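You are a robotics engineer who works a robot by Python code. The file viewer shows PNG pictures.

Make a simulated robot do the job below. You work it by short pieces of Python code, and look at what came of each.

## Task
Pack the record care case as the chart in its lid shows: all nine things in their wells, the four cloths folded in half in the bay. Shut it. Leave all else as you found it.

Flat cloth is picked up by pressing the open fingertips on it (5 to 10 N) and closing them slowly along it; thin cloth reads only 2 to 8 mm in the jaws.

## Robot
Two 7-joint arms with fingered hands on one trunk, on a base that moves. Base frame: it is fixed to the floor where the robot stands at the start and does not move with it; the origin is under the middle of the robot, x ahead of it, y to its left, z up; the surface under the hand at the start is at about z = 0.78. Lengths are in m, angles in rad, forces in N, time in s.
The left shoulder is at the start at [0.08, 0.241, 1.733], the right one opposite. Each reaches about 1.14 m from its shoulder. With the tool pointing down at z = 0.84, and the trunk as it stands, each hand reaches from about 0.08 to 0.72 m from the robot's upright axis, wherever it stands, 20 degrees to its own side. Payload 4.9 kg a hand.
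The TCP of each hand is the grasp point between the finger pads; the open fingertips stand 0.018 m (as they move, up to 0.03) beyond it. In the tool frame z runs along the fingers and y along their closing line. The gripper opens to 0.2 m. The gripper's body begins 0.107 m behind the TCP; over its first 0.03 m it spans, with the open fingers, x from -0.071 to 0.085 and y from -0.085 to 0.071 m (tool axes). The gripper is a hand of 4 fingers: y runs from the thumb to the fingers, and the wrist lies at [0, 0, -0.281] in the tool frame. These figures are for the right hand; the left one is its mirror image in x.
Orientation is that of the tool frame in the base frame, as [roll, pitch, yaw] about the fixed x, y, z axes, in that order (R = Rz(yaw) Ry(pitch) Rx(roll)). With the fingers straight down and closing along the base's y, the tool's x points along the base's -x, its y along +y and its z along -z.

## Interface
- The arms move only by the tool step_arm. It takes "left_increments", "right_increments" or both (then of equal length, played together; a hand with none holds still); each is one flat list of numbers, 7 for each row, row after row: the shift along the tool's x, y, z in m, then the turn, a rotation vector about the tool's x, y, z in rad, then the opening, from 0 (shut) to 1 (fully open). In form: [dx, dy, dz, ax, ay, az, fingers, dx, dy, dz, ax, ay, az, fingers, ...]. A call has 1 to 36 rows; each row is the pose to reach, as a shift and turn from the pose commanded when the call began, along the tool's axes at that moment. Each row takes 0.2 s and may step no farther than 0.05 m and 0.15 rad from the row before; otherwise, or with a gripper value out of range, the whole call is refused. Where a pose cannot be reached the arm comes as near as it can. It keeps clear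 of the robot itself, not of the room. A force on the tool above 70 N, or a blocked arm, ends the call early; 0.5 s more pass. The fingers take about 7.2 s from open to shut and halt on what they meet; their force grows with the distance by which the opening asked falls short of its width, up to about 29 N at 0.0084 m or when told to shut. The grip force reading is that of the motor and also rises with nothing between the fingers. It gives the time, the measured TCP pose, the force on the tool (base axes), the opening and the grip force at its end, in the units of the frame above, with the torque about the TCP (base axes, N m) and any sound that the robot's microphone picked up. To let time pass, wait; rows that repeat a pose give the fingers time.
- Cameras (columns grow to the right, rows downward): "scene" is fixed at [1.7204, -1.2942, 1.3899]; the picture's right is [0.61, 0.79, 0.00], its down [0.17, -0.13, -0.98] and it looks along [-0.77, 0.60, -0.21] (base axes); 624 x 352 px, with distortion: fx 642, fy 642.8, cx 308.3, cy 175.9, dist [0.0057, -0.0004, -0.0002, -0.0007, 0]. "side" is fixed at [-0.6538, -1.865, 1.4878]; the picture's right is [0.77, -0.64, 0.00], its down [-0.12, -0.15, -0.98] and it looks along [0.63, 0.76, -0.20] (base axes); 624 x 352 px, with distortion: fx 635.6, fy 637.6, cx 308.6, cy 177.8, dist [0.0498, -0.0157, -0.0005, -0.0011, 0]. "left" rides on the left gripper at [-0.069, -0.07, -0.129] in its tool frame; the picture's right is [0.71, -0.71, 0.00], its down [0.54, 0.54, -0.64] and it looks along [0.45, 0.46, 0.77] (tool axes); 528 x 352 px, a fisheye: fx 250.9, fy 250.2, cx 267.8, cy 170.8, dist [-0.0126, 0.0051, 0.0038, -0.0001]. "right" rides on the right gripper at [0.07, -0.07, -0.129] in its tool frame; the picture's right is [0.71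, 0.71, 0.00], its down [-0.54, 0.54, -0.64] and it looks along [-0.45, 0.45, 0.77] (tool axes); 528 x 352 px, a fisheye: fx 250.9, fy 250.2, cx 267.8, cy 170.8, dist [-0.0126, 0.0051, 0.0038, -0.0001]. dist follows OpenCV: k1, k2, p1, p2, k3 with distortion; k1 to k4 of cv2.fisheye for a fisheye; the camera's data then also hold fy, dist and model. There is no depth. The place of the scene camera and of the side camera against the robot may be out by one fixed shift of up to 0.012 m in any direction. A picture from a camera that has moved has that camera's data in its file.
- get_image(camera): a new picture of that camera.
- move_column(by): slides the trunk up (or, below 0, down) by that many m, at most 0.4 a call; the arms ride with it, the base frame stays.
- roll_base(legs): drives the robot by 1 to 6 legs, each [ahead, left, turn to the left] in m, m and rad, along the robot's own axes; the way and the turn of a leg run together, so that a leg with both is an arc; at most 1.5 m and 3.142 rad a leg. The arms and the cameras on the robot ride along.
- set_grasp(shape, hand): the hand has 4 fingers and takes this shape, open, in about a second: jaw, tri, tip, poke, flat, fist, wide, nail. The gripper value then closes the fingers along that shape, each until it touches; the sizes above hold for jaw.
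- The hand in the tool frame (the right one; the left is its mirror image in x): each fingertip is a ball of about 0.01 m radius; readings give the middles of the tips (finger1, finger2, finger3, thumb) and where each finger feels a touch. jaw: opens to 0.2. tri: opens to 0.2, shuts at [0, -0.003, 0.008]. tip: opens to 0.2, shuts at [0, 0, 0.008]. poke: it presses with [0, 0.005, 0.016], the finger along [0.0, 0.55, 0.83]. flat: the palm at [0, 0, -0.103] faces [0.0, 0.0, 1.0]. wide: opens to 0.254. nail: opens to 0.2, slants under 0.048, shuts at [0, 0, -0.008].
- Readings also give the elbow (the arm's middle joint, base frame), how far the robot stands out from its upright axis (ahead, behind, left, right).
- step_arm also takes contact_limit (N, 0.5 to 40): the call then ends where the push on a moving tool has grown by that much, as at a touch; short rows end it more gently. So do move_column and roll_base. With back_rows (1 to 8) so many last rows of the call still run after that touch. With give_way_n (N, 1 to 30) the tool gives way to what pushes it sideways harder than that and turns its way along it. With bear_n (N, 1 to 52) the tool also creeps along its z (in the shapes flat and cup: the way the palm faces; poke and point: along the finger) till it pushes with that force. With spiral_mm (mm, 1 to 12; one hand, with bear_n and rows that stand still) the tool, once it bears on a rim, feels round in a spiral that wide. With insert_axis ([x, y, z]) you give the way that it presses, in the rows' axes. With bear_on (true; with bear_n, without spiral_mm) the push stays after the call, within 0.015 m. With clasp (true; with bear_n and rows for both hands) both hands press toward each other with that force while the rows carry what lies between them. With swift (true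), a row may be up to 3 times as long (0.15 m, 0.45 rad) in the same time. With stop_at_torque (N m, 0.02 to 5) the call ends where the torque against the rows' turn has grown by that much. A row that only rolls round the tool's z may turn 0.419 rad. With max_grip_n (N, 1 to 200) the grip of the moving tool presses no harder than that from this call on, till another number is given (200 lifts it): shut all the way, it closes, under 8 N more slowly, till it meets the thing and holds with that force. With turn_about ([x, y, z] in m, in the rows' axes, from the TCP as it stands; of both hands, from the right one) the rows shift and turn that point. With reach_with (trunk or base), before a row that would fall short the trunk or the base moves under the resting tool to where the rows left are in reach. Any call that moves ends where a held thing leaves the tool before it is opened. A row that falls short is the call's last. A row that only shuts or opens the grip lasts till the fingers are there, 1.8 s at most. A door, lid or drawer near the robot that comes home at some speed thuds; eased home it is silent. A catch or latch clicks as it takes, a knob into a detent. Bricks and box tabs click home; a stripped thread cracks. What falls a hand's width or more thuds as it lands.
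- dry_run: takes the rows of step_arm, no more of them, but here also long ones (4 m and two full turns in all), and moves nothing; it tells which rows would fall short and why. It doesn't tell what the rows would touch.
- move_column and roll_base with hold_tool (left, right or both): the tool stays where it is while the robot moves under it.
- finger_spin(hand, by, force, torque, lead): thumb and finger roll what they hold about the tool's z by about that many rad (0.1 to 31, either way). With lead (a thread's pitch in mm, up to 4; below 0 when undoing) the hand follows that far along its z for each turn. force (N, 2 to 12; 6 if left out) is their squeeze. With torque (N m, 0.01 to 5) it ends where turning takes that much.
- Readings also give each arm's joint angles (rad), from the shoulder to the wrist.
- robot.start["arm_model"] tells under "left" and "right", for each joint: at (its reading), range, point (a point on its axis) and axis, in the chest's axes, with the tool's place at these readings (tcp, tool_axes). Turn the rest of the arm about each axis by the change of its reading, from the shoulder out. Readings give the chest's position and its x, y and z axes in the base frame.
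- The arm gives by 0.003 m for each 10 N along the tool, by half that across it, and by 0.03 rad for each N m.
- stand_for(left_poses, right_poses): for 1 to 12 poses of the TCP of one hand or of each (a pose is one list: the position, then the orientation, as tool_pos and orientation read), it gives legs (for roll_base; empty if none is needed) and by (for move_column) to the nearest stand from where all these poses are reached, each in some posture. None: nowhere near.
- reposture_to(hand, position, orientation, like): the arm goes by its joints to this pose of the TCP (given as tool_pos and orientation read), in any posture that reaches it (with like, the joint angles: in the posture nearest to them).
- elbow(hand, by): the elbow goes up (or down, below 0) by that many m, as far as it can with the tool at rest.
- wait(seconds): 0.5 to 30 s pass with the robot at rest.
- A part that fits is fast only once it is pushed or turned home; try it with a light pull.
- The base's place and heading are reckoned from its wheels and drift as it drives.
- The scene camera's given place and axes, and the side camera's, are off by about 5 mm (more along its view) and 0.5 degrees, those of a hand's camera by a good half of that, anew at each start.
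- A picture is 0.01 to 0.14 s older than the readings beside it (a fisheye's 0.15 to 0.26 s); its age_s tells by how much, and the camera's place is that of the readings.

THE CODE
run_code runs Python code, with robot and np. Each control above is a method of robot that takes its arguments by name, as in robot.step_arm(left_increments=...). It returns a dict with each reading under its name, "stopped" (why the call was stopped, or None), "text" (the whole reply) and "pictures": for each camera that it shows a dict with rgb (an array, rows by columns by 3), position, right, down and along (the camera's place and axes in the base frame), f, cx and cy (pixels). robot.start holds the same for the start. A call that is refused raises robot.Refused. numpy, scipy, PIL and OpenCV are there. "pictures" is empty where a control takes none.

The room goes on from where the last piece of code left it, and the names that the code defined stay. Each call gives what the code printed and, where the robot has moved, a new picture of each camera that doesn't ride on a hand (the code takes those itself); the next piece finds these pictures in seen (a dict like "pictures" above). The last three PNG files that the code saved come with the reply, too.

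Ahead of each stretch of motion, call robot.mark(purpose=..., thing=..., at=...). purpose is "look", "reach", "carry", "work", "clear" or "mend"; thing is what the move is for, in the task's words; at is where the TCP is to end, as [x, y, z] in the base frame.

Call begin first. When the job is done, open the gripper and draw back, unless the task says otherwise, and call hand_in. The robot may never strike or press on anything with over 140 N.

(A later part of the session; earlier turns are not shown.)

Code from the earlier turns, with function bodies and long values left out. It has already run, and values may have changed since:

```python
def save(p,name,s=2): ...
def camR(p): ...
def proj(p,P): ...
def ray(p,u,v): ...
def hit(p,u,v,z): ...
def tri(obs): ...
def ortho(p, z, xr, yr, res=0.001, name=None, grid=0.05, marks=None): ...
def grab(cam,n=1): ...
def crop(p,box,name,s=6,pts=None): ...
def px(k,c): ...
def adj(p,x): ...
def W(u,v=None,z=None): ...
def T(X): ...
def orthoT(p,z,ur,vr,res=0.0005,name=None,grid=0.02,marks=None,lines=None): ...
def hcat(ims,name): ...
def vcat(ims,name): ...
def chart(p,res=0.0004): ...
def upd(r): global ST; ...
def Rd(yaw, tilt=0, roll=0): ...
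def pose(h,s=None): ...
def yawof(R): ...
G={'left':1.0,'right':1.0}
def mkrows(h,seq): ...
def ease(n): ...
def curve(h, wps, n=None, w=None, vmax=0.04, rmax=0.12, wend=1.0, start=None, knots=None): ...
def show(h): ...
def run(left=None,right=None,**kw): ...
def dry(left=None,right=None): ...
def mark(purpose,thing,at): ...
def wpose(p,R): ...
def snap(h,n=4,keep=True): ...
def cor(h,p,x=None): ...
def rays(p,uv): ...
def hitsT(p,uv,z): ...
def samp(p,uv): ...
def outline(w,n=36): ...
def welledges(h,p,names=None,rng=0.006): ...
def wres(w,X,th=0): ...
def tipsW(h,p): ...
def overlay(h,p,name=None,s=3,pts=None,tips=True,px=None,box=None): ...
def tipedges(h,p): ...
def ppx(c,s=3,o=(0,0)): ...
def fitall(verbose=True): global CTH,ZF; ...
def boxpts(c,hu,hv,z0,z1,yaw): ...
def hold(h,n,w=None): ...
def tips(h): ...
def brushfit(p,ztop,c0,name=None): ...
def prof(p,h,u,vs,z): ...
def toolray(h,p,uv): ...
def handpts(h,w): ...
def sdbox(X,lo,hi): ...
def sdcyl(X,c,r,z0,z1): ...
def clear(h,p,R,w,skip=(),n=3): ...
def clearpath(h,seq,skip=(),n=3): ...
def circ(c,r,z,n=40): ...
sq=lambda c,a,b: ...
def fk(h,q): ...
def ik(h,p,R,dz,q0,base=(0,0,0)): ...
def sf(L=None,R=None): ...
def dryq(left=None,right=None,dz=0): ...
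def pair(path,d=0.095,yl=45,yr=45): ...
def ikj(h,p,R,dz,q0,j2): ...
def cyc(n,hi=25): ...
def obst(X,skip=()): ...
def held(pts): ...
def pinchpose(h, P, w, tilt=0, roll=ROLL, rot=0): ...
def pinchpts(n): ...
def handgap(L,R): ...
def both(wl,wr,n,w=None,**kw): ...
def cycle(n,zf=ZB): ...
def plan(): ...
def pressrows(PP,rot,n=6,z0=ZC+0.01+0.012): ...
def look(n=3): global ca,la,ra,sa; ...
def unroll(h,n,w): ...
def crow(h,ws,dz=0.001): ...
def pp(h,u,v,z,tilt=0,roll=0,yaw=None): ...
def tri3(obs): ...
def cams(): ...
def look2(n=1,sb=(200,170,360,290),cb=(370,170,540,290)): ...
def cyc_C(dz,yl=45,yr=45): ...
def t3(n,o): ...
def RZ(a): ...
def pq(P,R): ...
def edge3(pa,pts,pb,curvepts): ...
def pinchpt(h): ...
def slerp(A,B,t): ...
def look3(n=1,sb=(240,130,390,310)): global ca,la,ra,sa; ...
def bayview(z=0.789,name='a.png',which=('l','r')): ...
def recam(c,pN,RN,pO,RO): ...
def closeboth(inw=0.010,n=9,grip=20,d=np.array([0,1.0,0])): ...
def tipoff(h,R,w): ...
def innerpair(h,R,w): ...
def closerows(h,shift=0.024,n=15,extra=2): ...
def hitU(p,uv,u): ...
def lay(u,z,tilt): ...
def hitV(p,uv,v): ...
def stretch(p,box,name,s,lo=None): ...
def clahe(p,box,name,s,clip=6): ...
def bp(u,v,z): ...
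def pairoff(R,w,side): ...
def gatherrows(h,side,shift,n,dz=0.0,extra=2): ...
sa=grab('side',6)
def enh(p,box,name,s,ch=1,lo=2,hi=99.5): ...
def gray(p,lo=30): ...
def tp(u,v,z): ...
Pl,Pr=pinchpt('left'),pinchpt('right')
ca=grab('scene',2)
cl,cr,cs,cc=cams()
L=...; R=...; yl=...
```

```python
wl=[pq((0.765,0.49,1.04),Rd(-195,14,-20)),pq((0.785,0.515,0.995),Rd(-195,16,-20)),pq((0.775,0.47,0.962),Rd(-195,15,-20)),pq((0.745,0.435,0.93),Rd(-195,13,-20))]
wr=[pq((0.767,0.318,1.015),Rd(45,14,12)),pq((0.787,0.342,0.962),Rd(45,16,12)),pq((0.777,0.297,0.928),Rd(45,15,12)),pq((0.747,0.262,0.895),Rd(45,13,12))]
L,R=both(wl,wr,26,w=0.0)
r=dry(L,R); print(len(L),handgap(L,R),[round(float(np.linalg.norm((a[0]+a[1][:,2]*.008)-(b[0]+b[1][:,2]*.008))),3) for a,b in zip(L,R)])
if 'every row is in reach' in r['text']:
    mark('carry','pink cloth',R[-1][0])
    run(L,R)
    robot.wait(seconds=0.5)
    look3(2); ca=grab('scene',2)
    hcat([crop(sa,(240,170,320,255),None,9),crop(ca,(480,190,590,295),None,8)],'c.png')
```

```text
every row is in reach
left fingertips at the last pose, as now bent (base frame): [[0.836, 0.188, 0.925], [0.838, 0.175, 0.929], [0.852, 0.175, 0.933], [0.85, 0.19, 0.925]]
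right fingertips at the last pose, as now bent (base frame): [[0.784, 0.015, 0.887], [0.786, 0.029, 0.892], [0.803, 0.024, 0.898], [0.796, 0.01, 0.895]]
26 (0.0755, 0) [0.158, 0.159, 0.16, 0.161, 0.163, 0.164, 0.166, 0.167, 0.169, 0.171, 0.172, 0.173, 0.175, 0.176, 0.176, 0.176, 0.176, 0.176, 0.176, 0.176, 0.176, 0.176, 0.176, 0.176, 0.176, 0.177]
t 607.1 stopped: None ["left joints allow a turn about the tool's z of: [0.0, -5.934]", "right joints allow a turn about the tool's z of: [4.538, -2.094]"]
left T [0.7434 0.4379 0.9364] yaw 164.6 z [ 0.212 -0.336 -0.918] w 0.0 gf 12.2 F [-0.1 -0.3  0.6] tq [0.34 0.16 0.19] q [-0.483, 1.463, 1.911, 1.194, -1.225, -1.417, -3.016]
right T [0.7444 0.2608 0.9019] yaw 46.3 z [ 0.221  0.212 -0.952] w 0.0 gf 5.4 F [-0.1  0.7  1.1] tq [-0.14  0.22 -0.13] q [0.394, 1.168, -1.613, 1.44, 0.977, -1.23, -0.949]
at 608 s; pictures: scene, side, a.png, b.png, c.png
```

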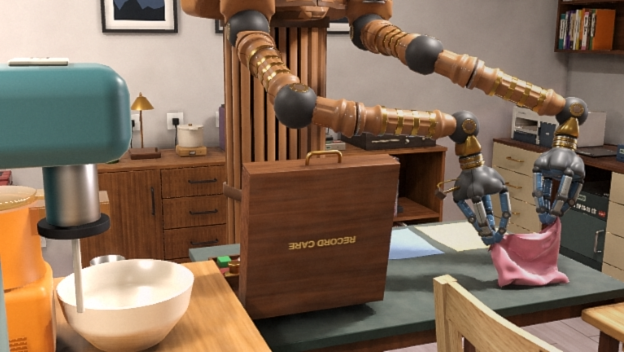

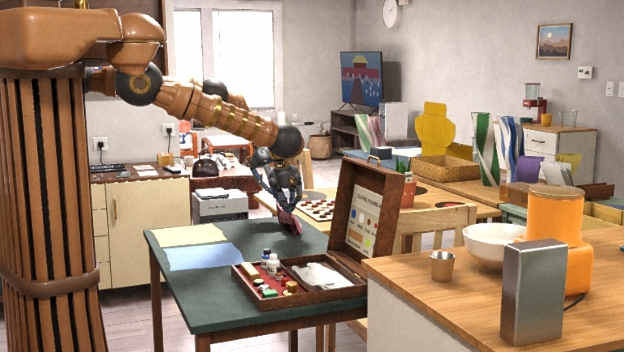

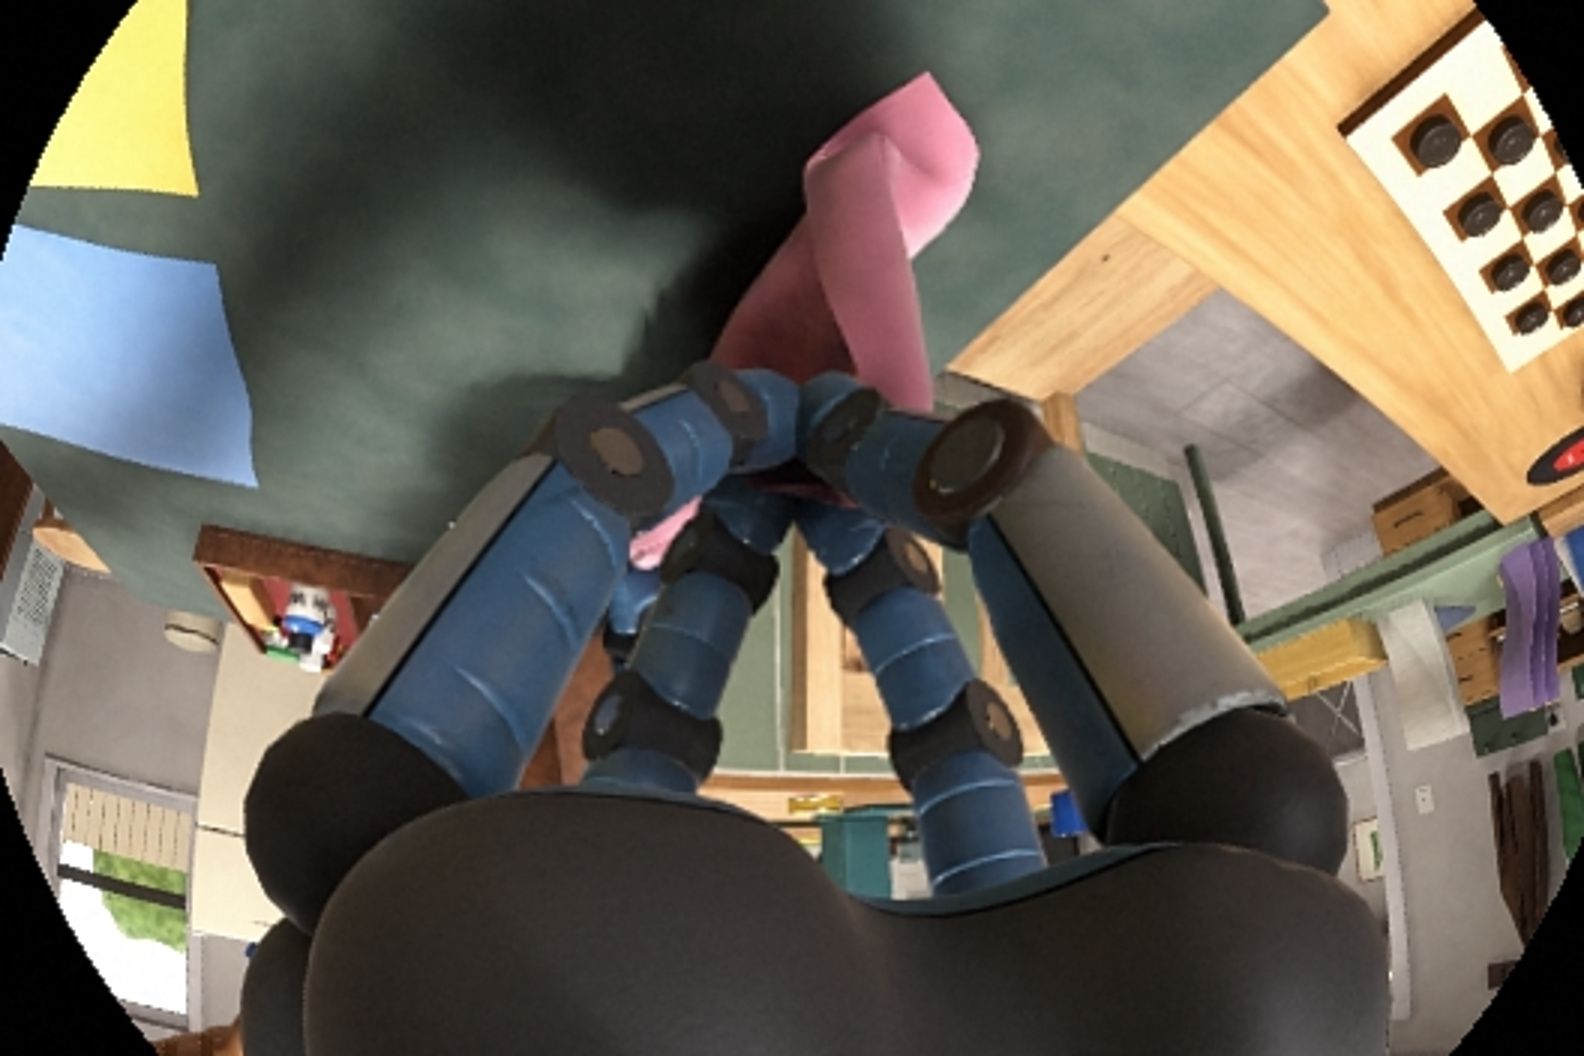

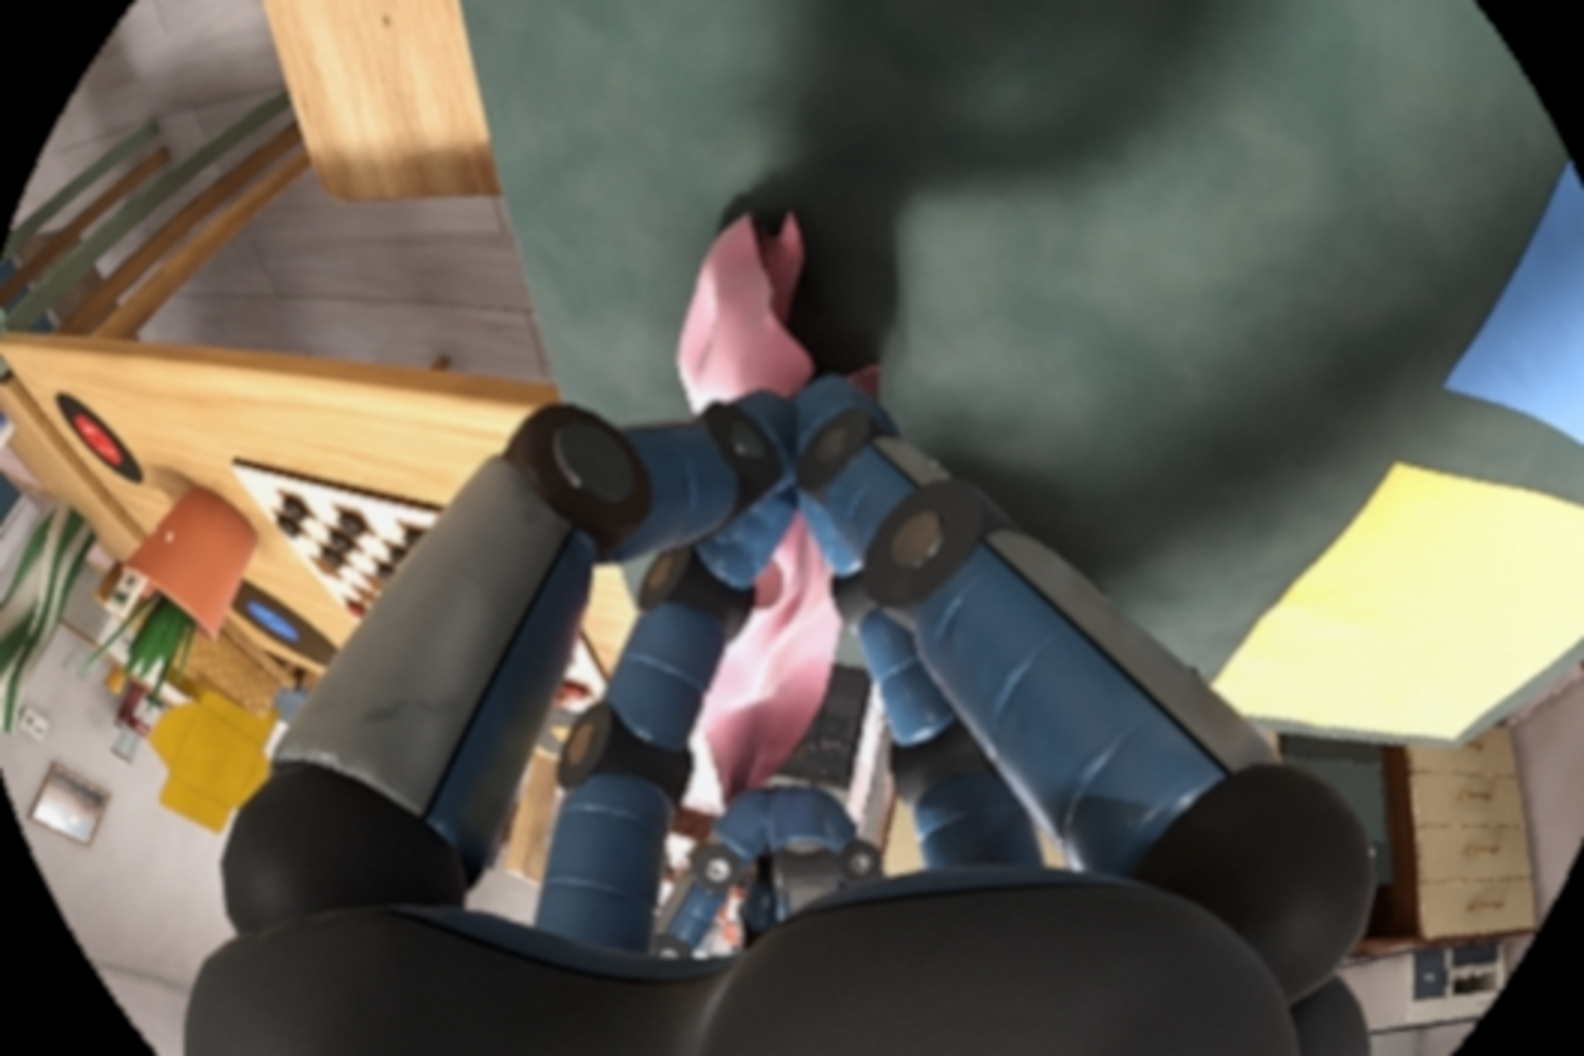

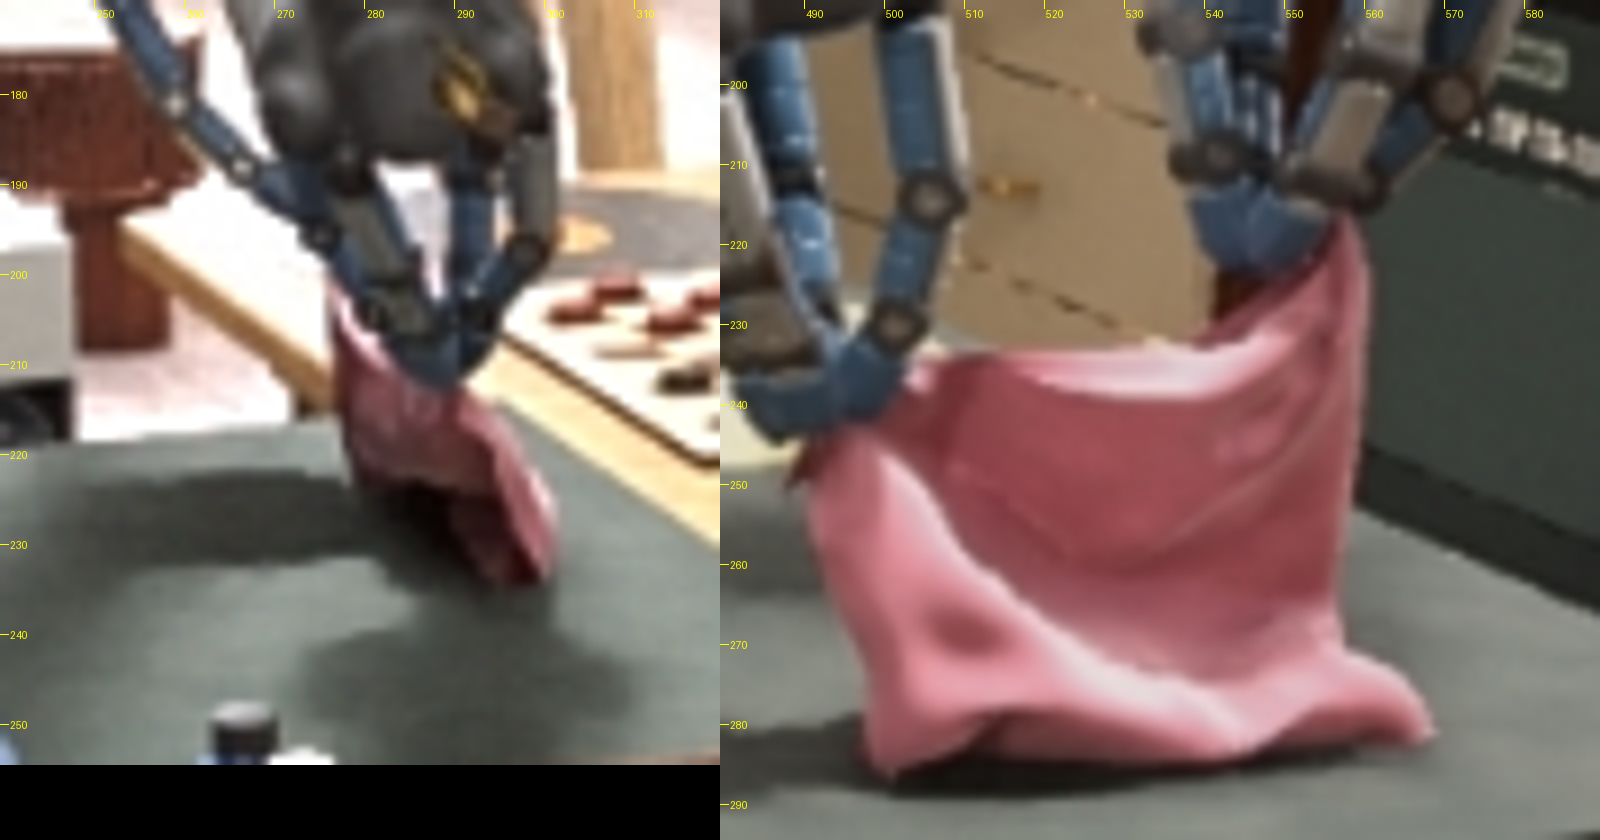

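```python
wl=[pq((0.665,0.432,0.875),Rd(-193,8,-20)),pq((0.575,0.432,0.815),Rd(-190,0,-20))]
wr=[pq((0.688,0.260,0.862),Rd(45,8,12)),pq((0.628,0.262,0.818),Rd(45,0,10))]
L,R=both(wl,wr,18,w=0.0)
r=dry(L,R); print(len(L),handgap(L,R),[round(float(np.linalg.norm((a[0]+a[1][:,2]*.008)-(b[0]+b[1][:,2]*.008))),3) for a,b in zip(L,R)])
if 'every row is in reach' in r['text']:
    mark('carry','pink cloth',R[-1][0])
    run(L,R)
    robot.wait(seconds=0.5)
    look3(2); ca=grab('scene',2)
    vcat([crop(sa,(220,195,320,250),None,12),crop(ca,(440,230,570,295),None,10)],'c.png')
```

```text
every row is in reach
left fingertips at the last pose, as now bent (base frame): [[0.672, 0.236, 0.813], [0.676, 0.223, 0.815], [0.69, 0.224, 0.815], [0.685, 0.24, 0.809]]
right fingertips at the last pose, as now bent (base frame): [[0.67, 0.051, 0.813], [0.673, 0.065, 0.817], [0.69, 0.059, 0.819], [0.683, 0.047, 0.818]]
18 (0.0768, 17) [0.176, 0.176, 0.175, 0.175, 0.174, 0.174, 0.174, 0.174, 0.174, 0.175, 0.175, 0.176, 0.176, 0.177, 0.177, 0.178, 0.178, 0.178]
t 611.9 stopped: None ["left joints allow a turn about the tool's z of: [0.0, -5.934]", "right joints allow a turn about the tool's z of: [4.363, -2.094]"]
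left T [0.5748 0.4344 0.8231] yaw 170.7 z [ 0.002 -0.344 -0.939] w 0.0 gf 12.0 F [ 0.5 -1.3  1.5] tq [0.62 0.06 0.22] q [-0.602, 1.211, 1.866, 1.431, -1.122, -1.578, -3.016]
right T [0.6284 0.2602 0.8267] yaw 44.7 z [ 0.001  0.177 -0.984] w 0.0 gf 5.6 F [1.  0.8 1.7] tq [-0.11  0.22 -0.11] q [0.386, 1.045, -1.651, 1.468, 1.07, -1.271, -0.913]
at 612 s; pictures: scene, side, a.png, b.png, c.png
```

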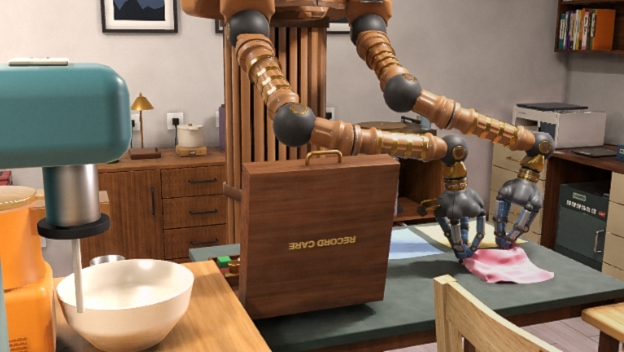

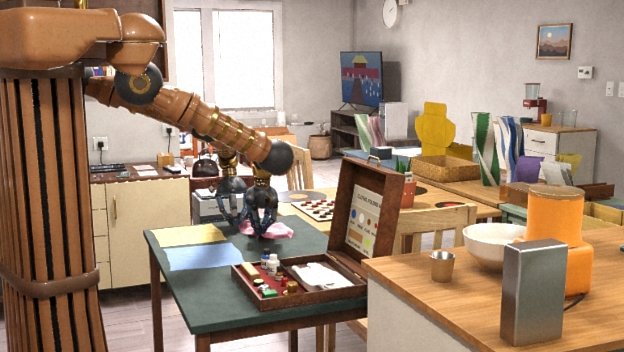

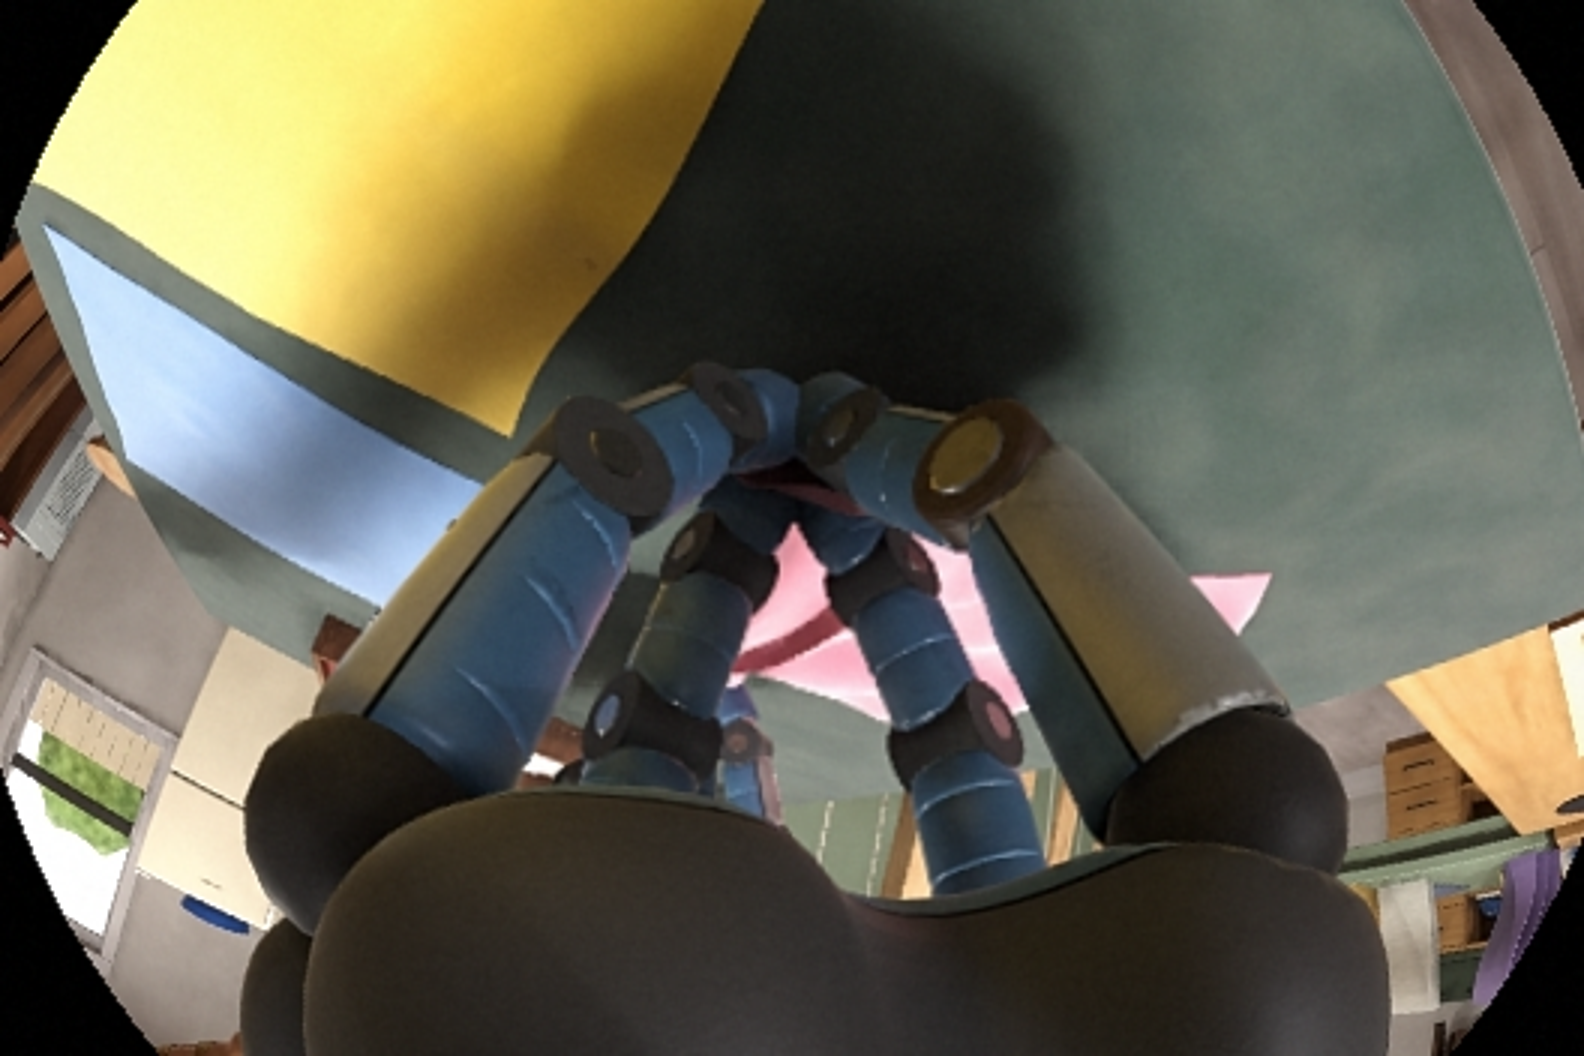

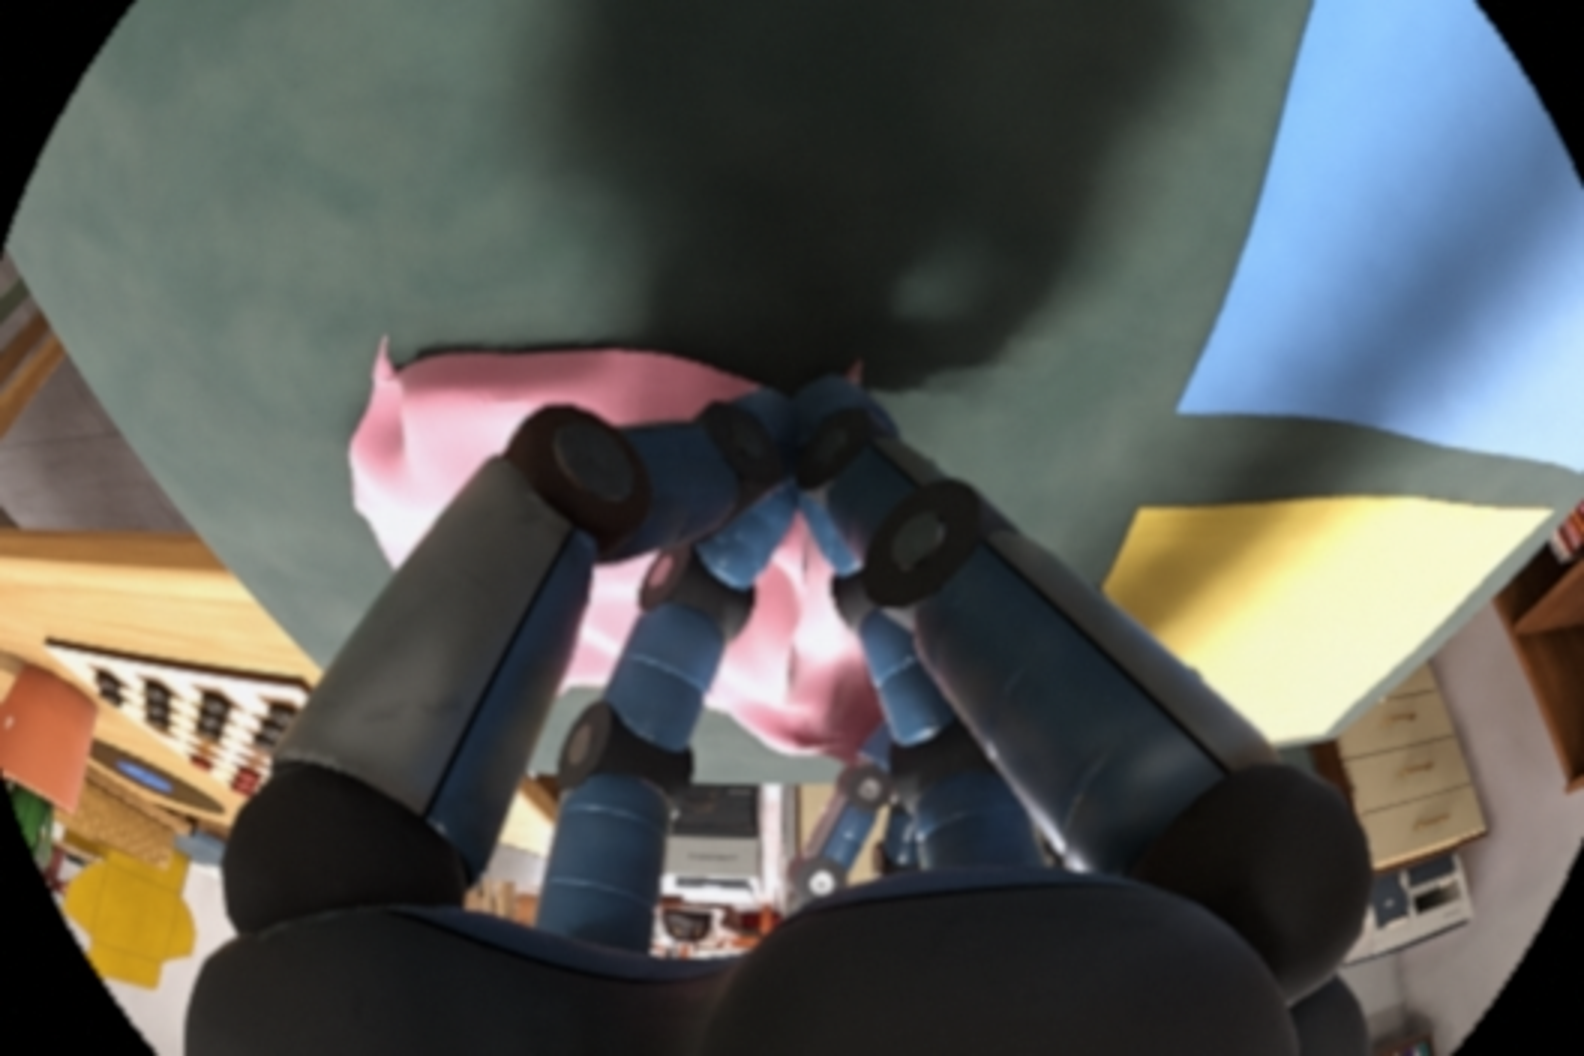

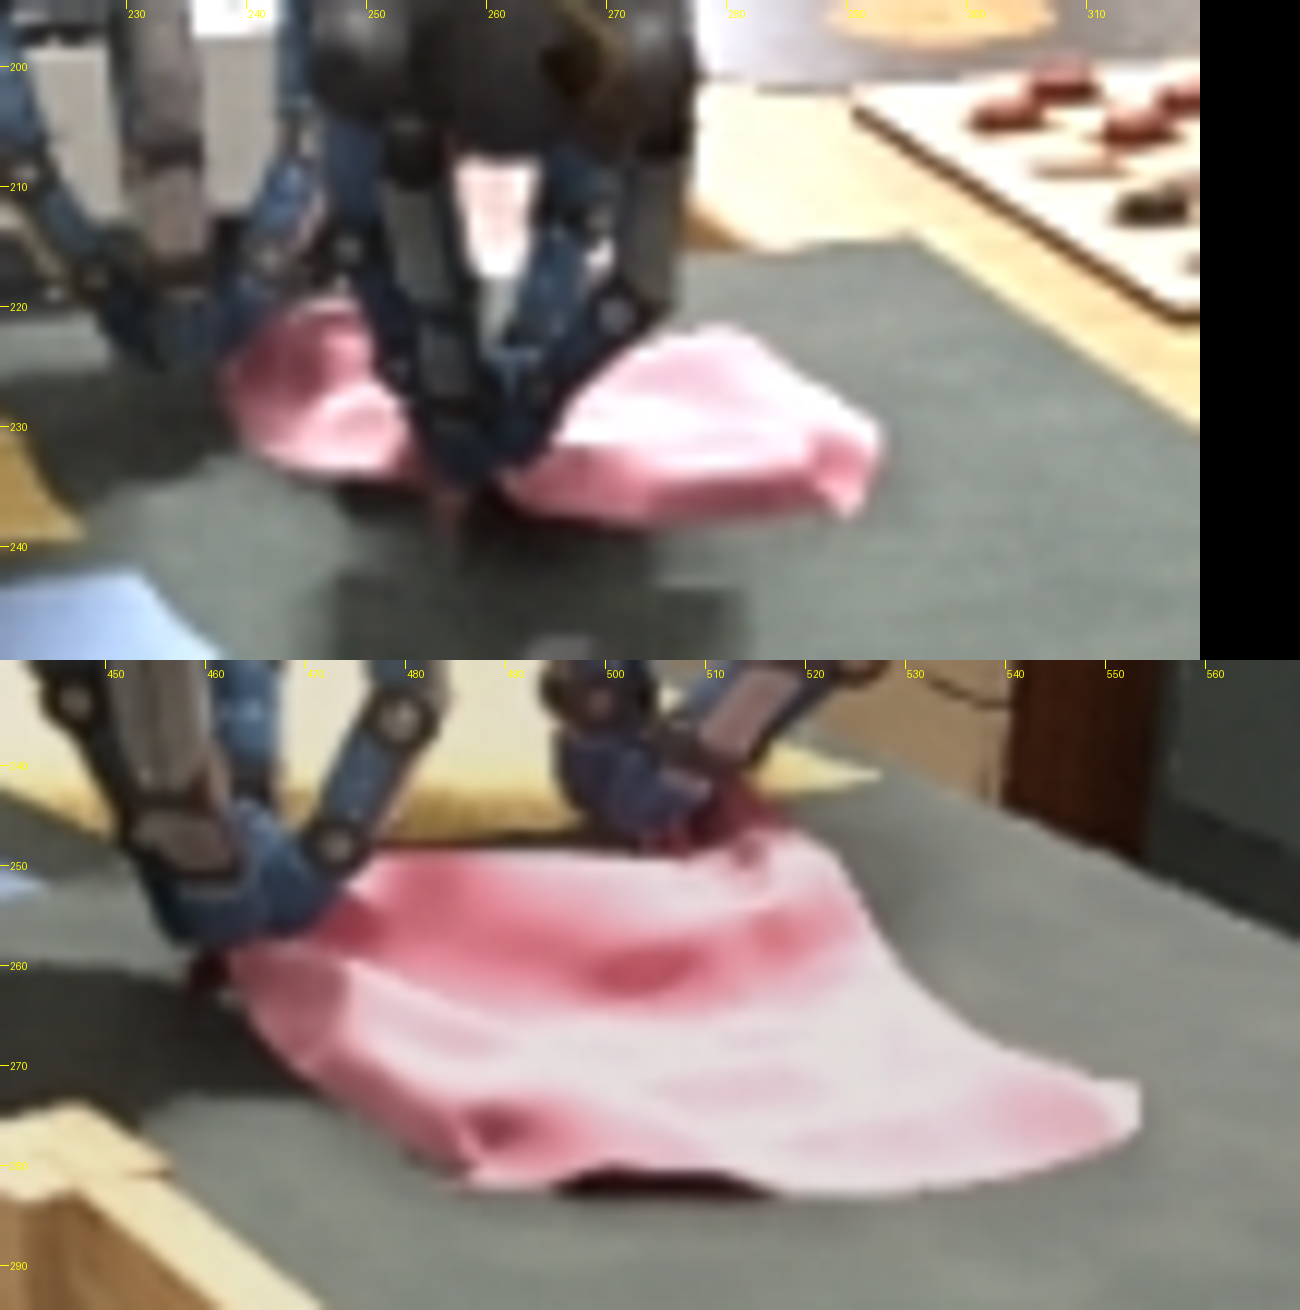

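```python
pl,Rl=pose('left'); pr,Rr=pose('right')
pr1=pr+[0.010,0.006,-0.011]
L=[(pl,Rl,0.0)]*3+[(pl,Rl,g) for g in (0.05,0.1,0.15,0.2,0.25,0.25)]
R=[(pr+(pr1-pr)*s,Rr,0.0) for s in (0.33,0.67,1)]+[(pr1,Rr,g) for g in (0.05,0.1,0.15,0.2,0.25,0.25)]
G['left']=G['right']=0.25
L2=curve('left',[(pl+[-0.003,0.008,0.05],Rd(-180,0,-18)),((0.62,0.47,0.97),Rd(-100,5,-8))],n=14,w=0.07,rmax=0.145)
R2=curve('right',[(pr1+[0,-0.004,0.05],Rr),((0.63,0.21,0.95),Rd(45,3,5))],n=len(L2),w=0.07,start=(pr1,Rr))
G['left']=G['right']=0.0
L+=L2; R+=R2
r=dry(L,R); print(len(L),len(R),handgap(L,R))
if 'every row is in reach' in r['text']:
    mark('clear','pink cloth',R[-1][0])
    run(L,R)
    robot.wait(seconds=0.5)
    look3(3); ca=grab('scene',2)
    cl,cr,cs,cc=cams()
    hcat([orthoT(c,0.785,(0.52,0.84),(0.19,0.53),0.00042) for c in (cl,cr)],'c.png')
```

```text
every row is in reach
left fingertips at the last pose, as now bent (base frame): [[0.731, 0.245, 0.961], [0.745, 0.249, 0.959], [0.744, 0.263, 0.959], [0.728, 0.258, 0.958]]
right fingertips at the last pose, as now bent (base frame): [[0.657, 0.002, 0.936], [0.659, 0.016, 0.939], [0.677, 0.01, 0.942], [0.669, -0.002, 0.942]]
29 29 (0.0533, 11)
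t 620.1 stopped: None ["left joints allow a turn about the tool's z of: [1.571, -4.363]", "right joints allow a turn about the tool's z of: [4.189, -2.269]"]
left T [0.6201 0.47   0.9703] yaw -100.8 z [ 0.083 -0.141 -0.986] w 0.07 gf 0.1 F [-1.  -0.8  0.9] tq [ 0.3  -0.12  0.05] q [-0.667, 1.477, 1.815, 1.597, -1.339, -1.44, -1.477]
right T [0.6298 0.21   0.9505] yaw 45.0 z [ 0.048  0.085 -0.995] w 0.0696 gf 0.1 F [ 0.4  0.5 -0.5] tq [ 0.03  0.15 -0.15] q [0.469, 1.201, -1.613, 1.714, 1.145, -1.497, -0.792]
at 621 s; pictures: scene, side, a.png, b.png, c.png
```

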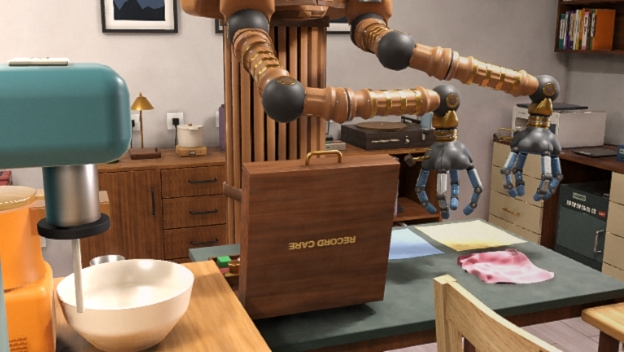

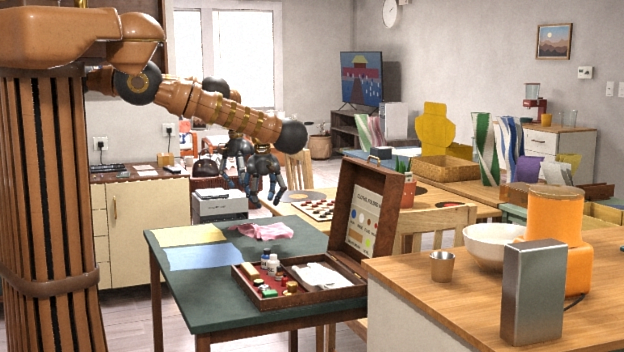

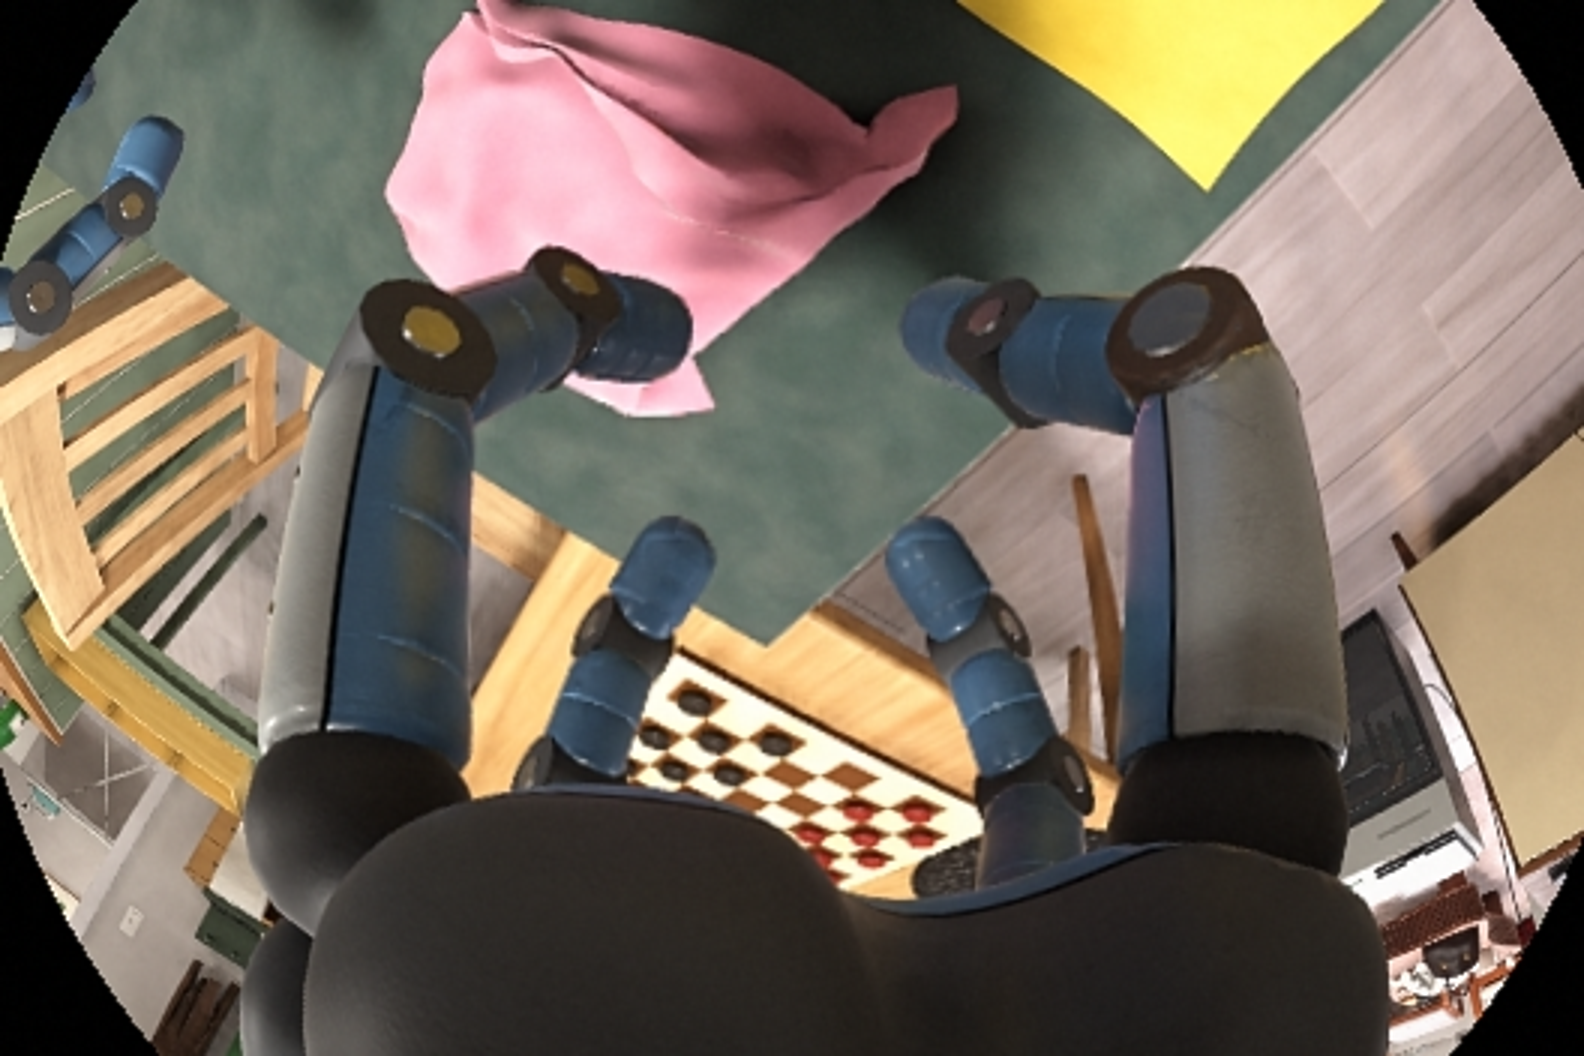

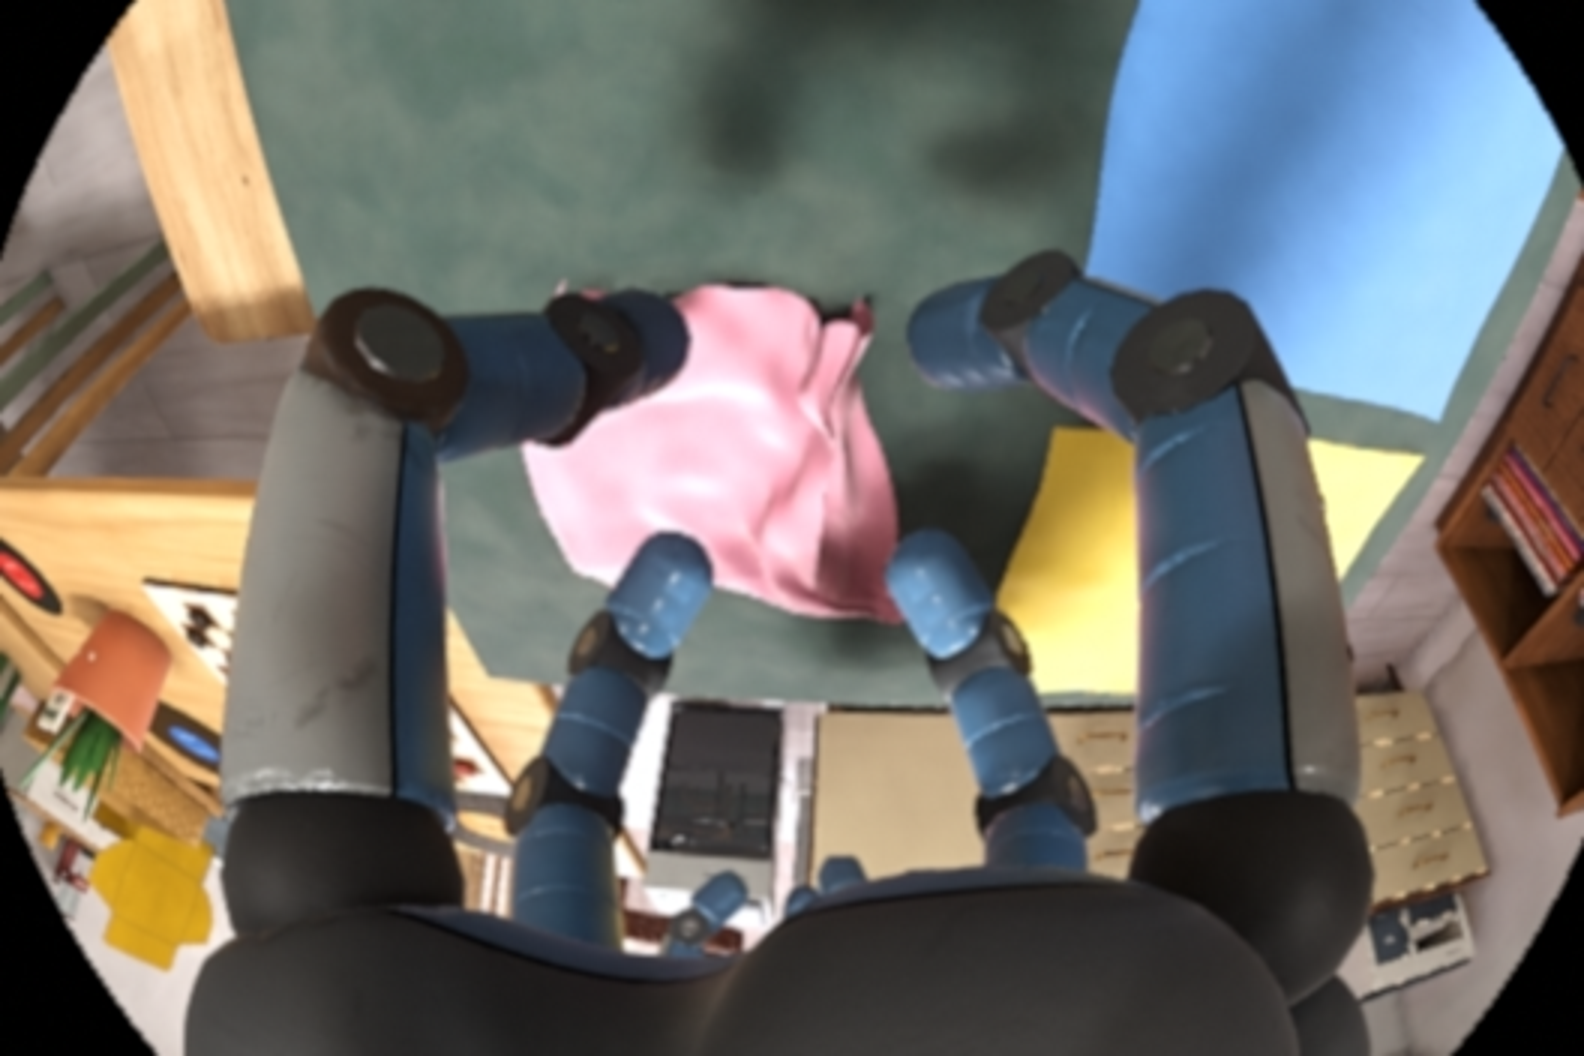

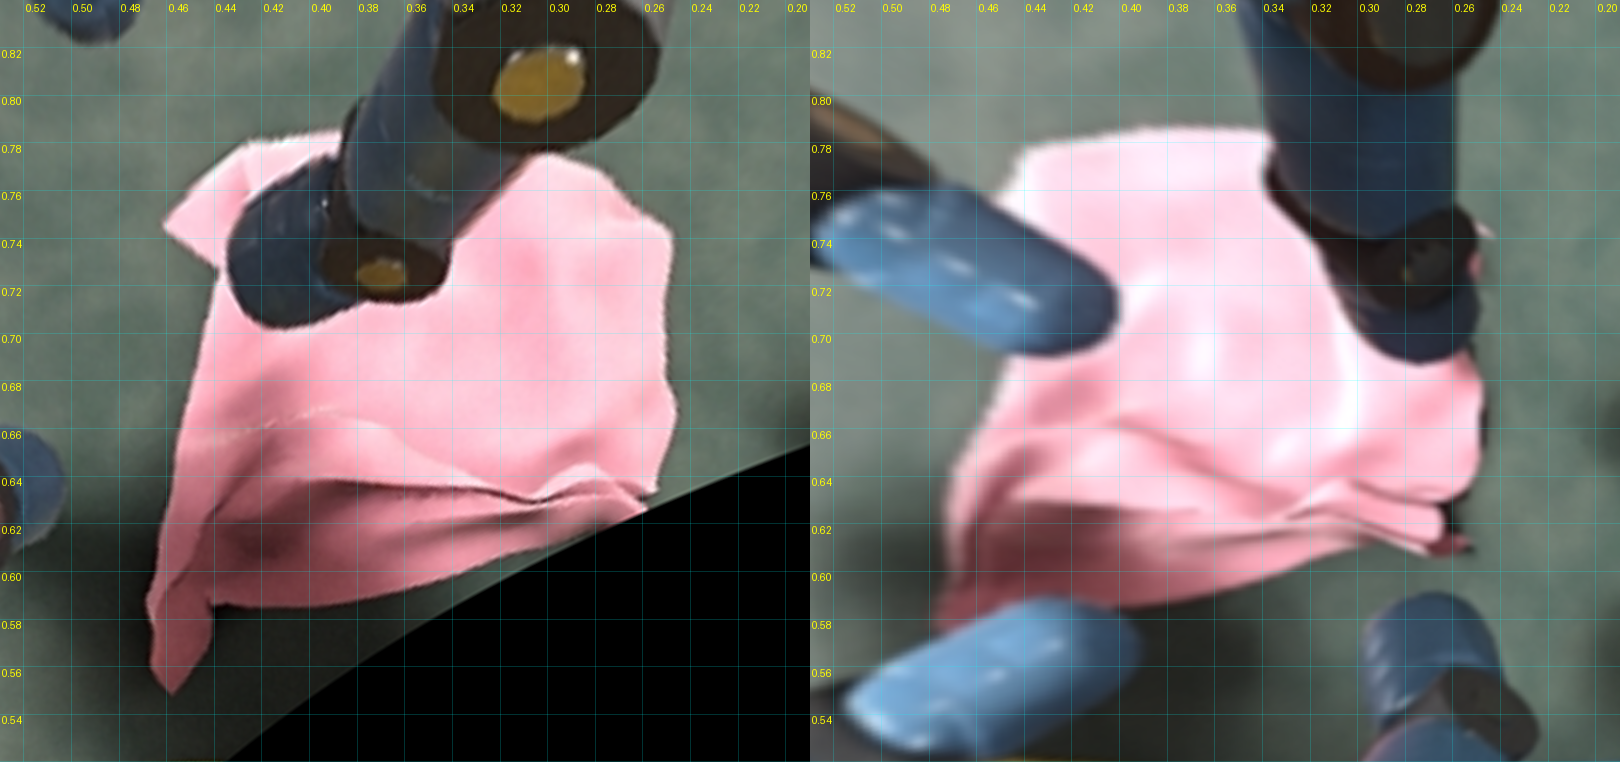

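```python
la=snap('left',6,keep=False); ra=snap('right',6,keep=False); ca=grab('scene',8); sa=grab('side',8)
crop(la,(120,0,330,145),'a.png',7)
crop(ra,(165,85,315,215),'b.png',9)
vcat([crop(sa,(220,212,305,245),None,16),crop(ca,(450,240,562,292),None,12)],'c.png')
```

```text
at 621 s; pictures: a.png, b.png, c.png
```

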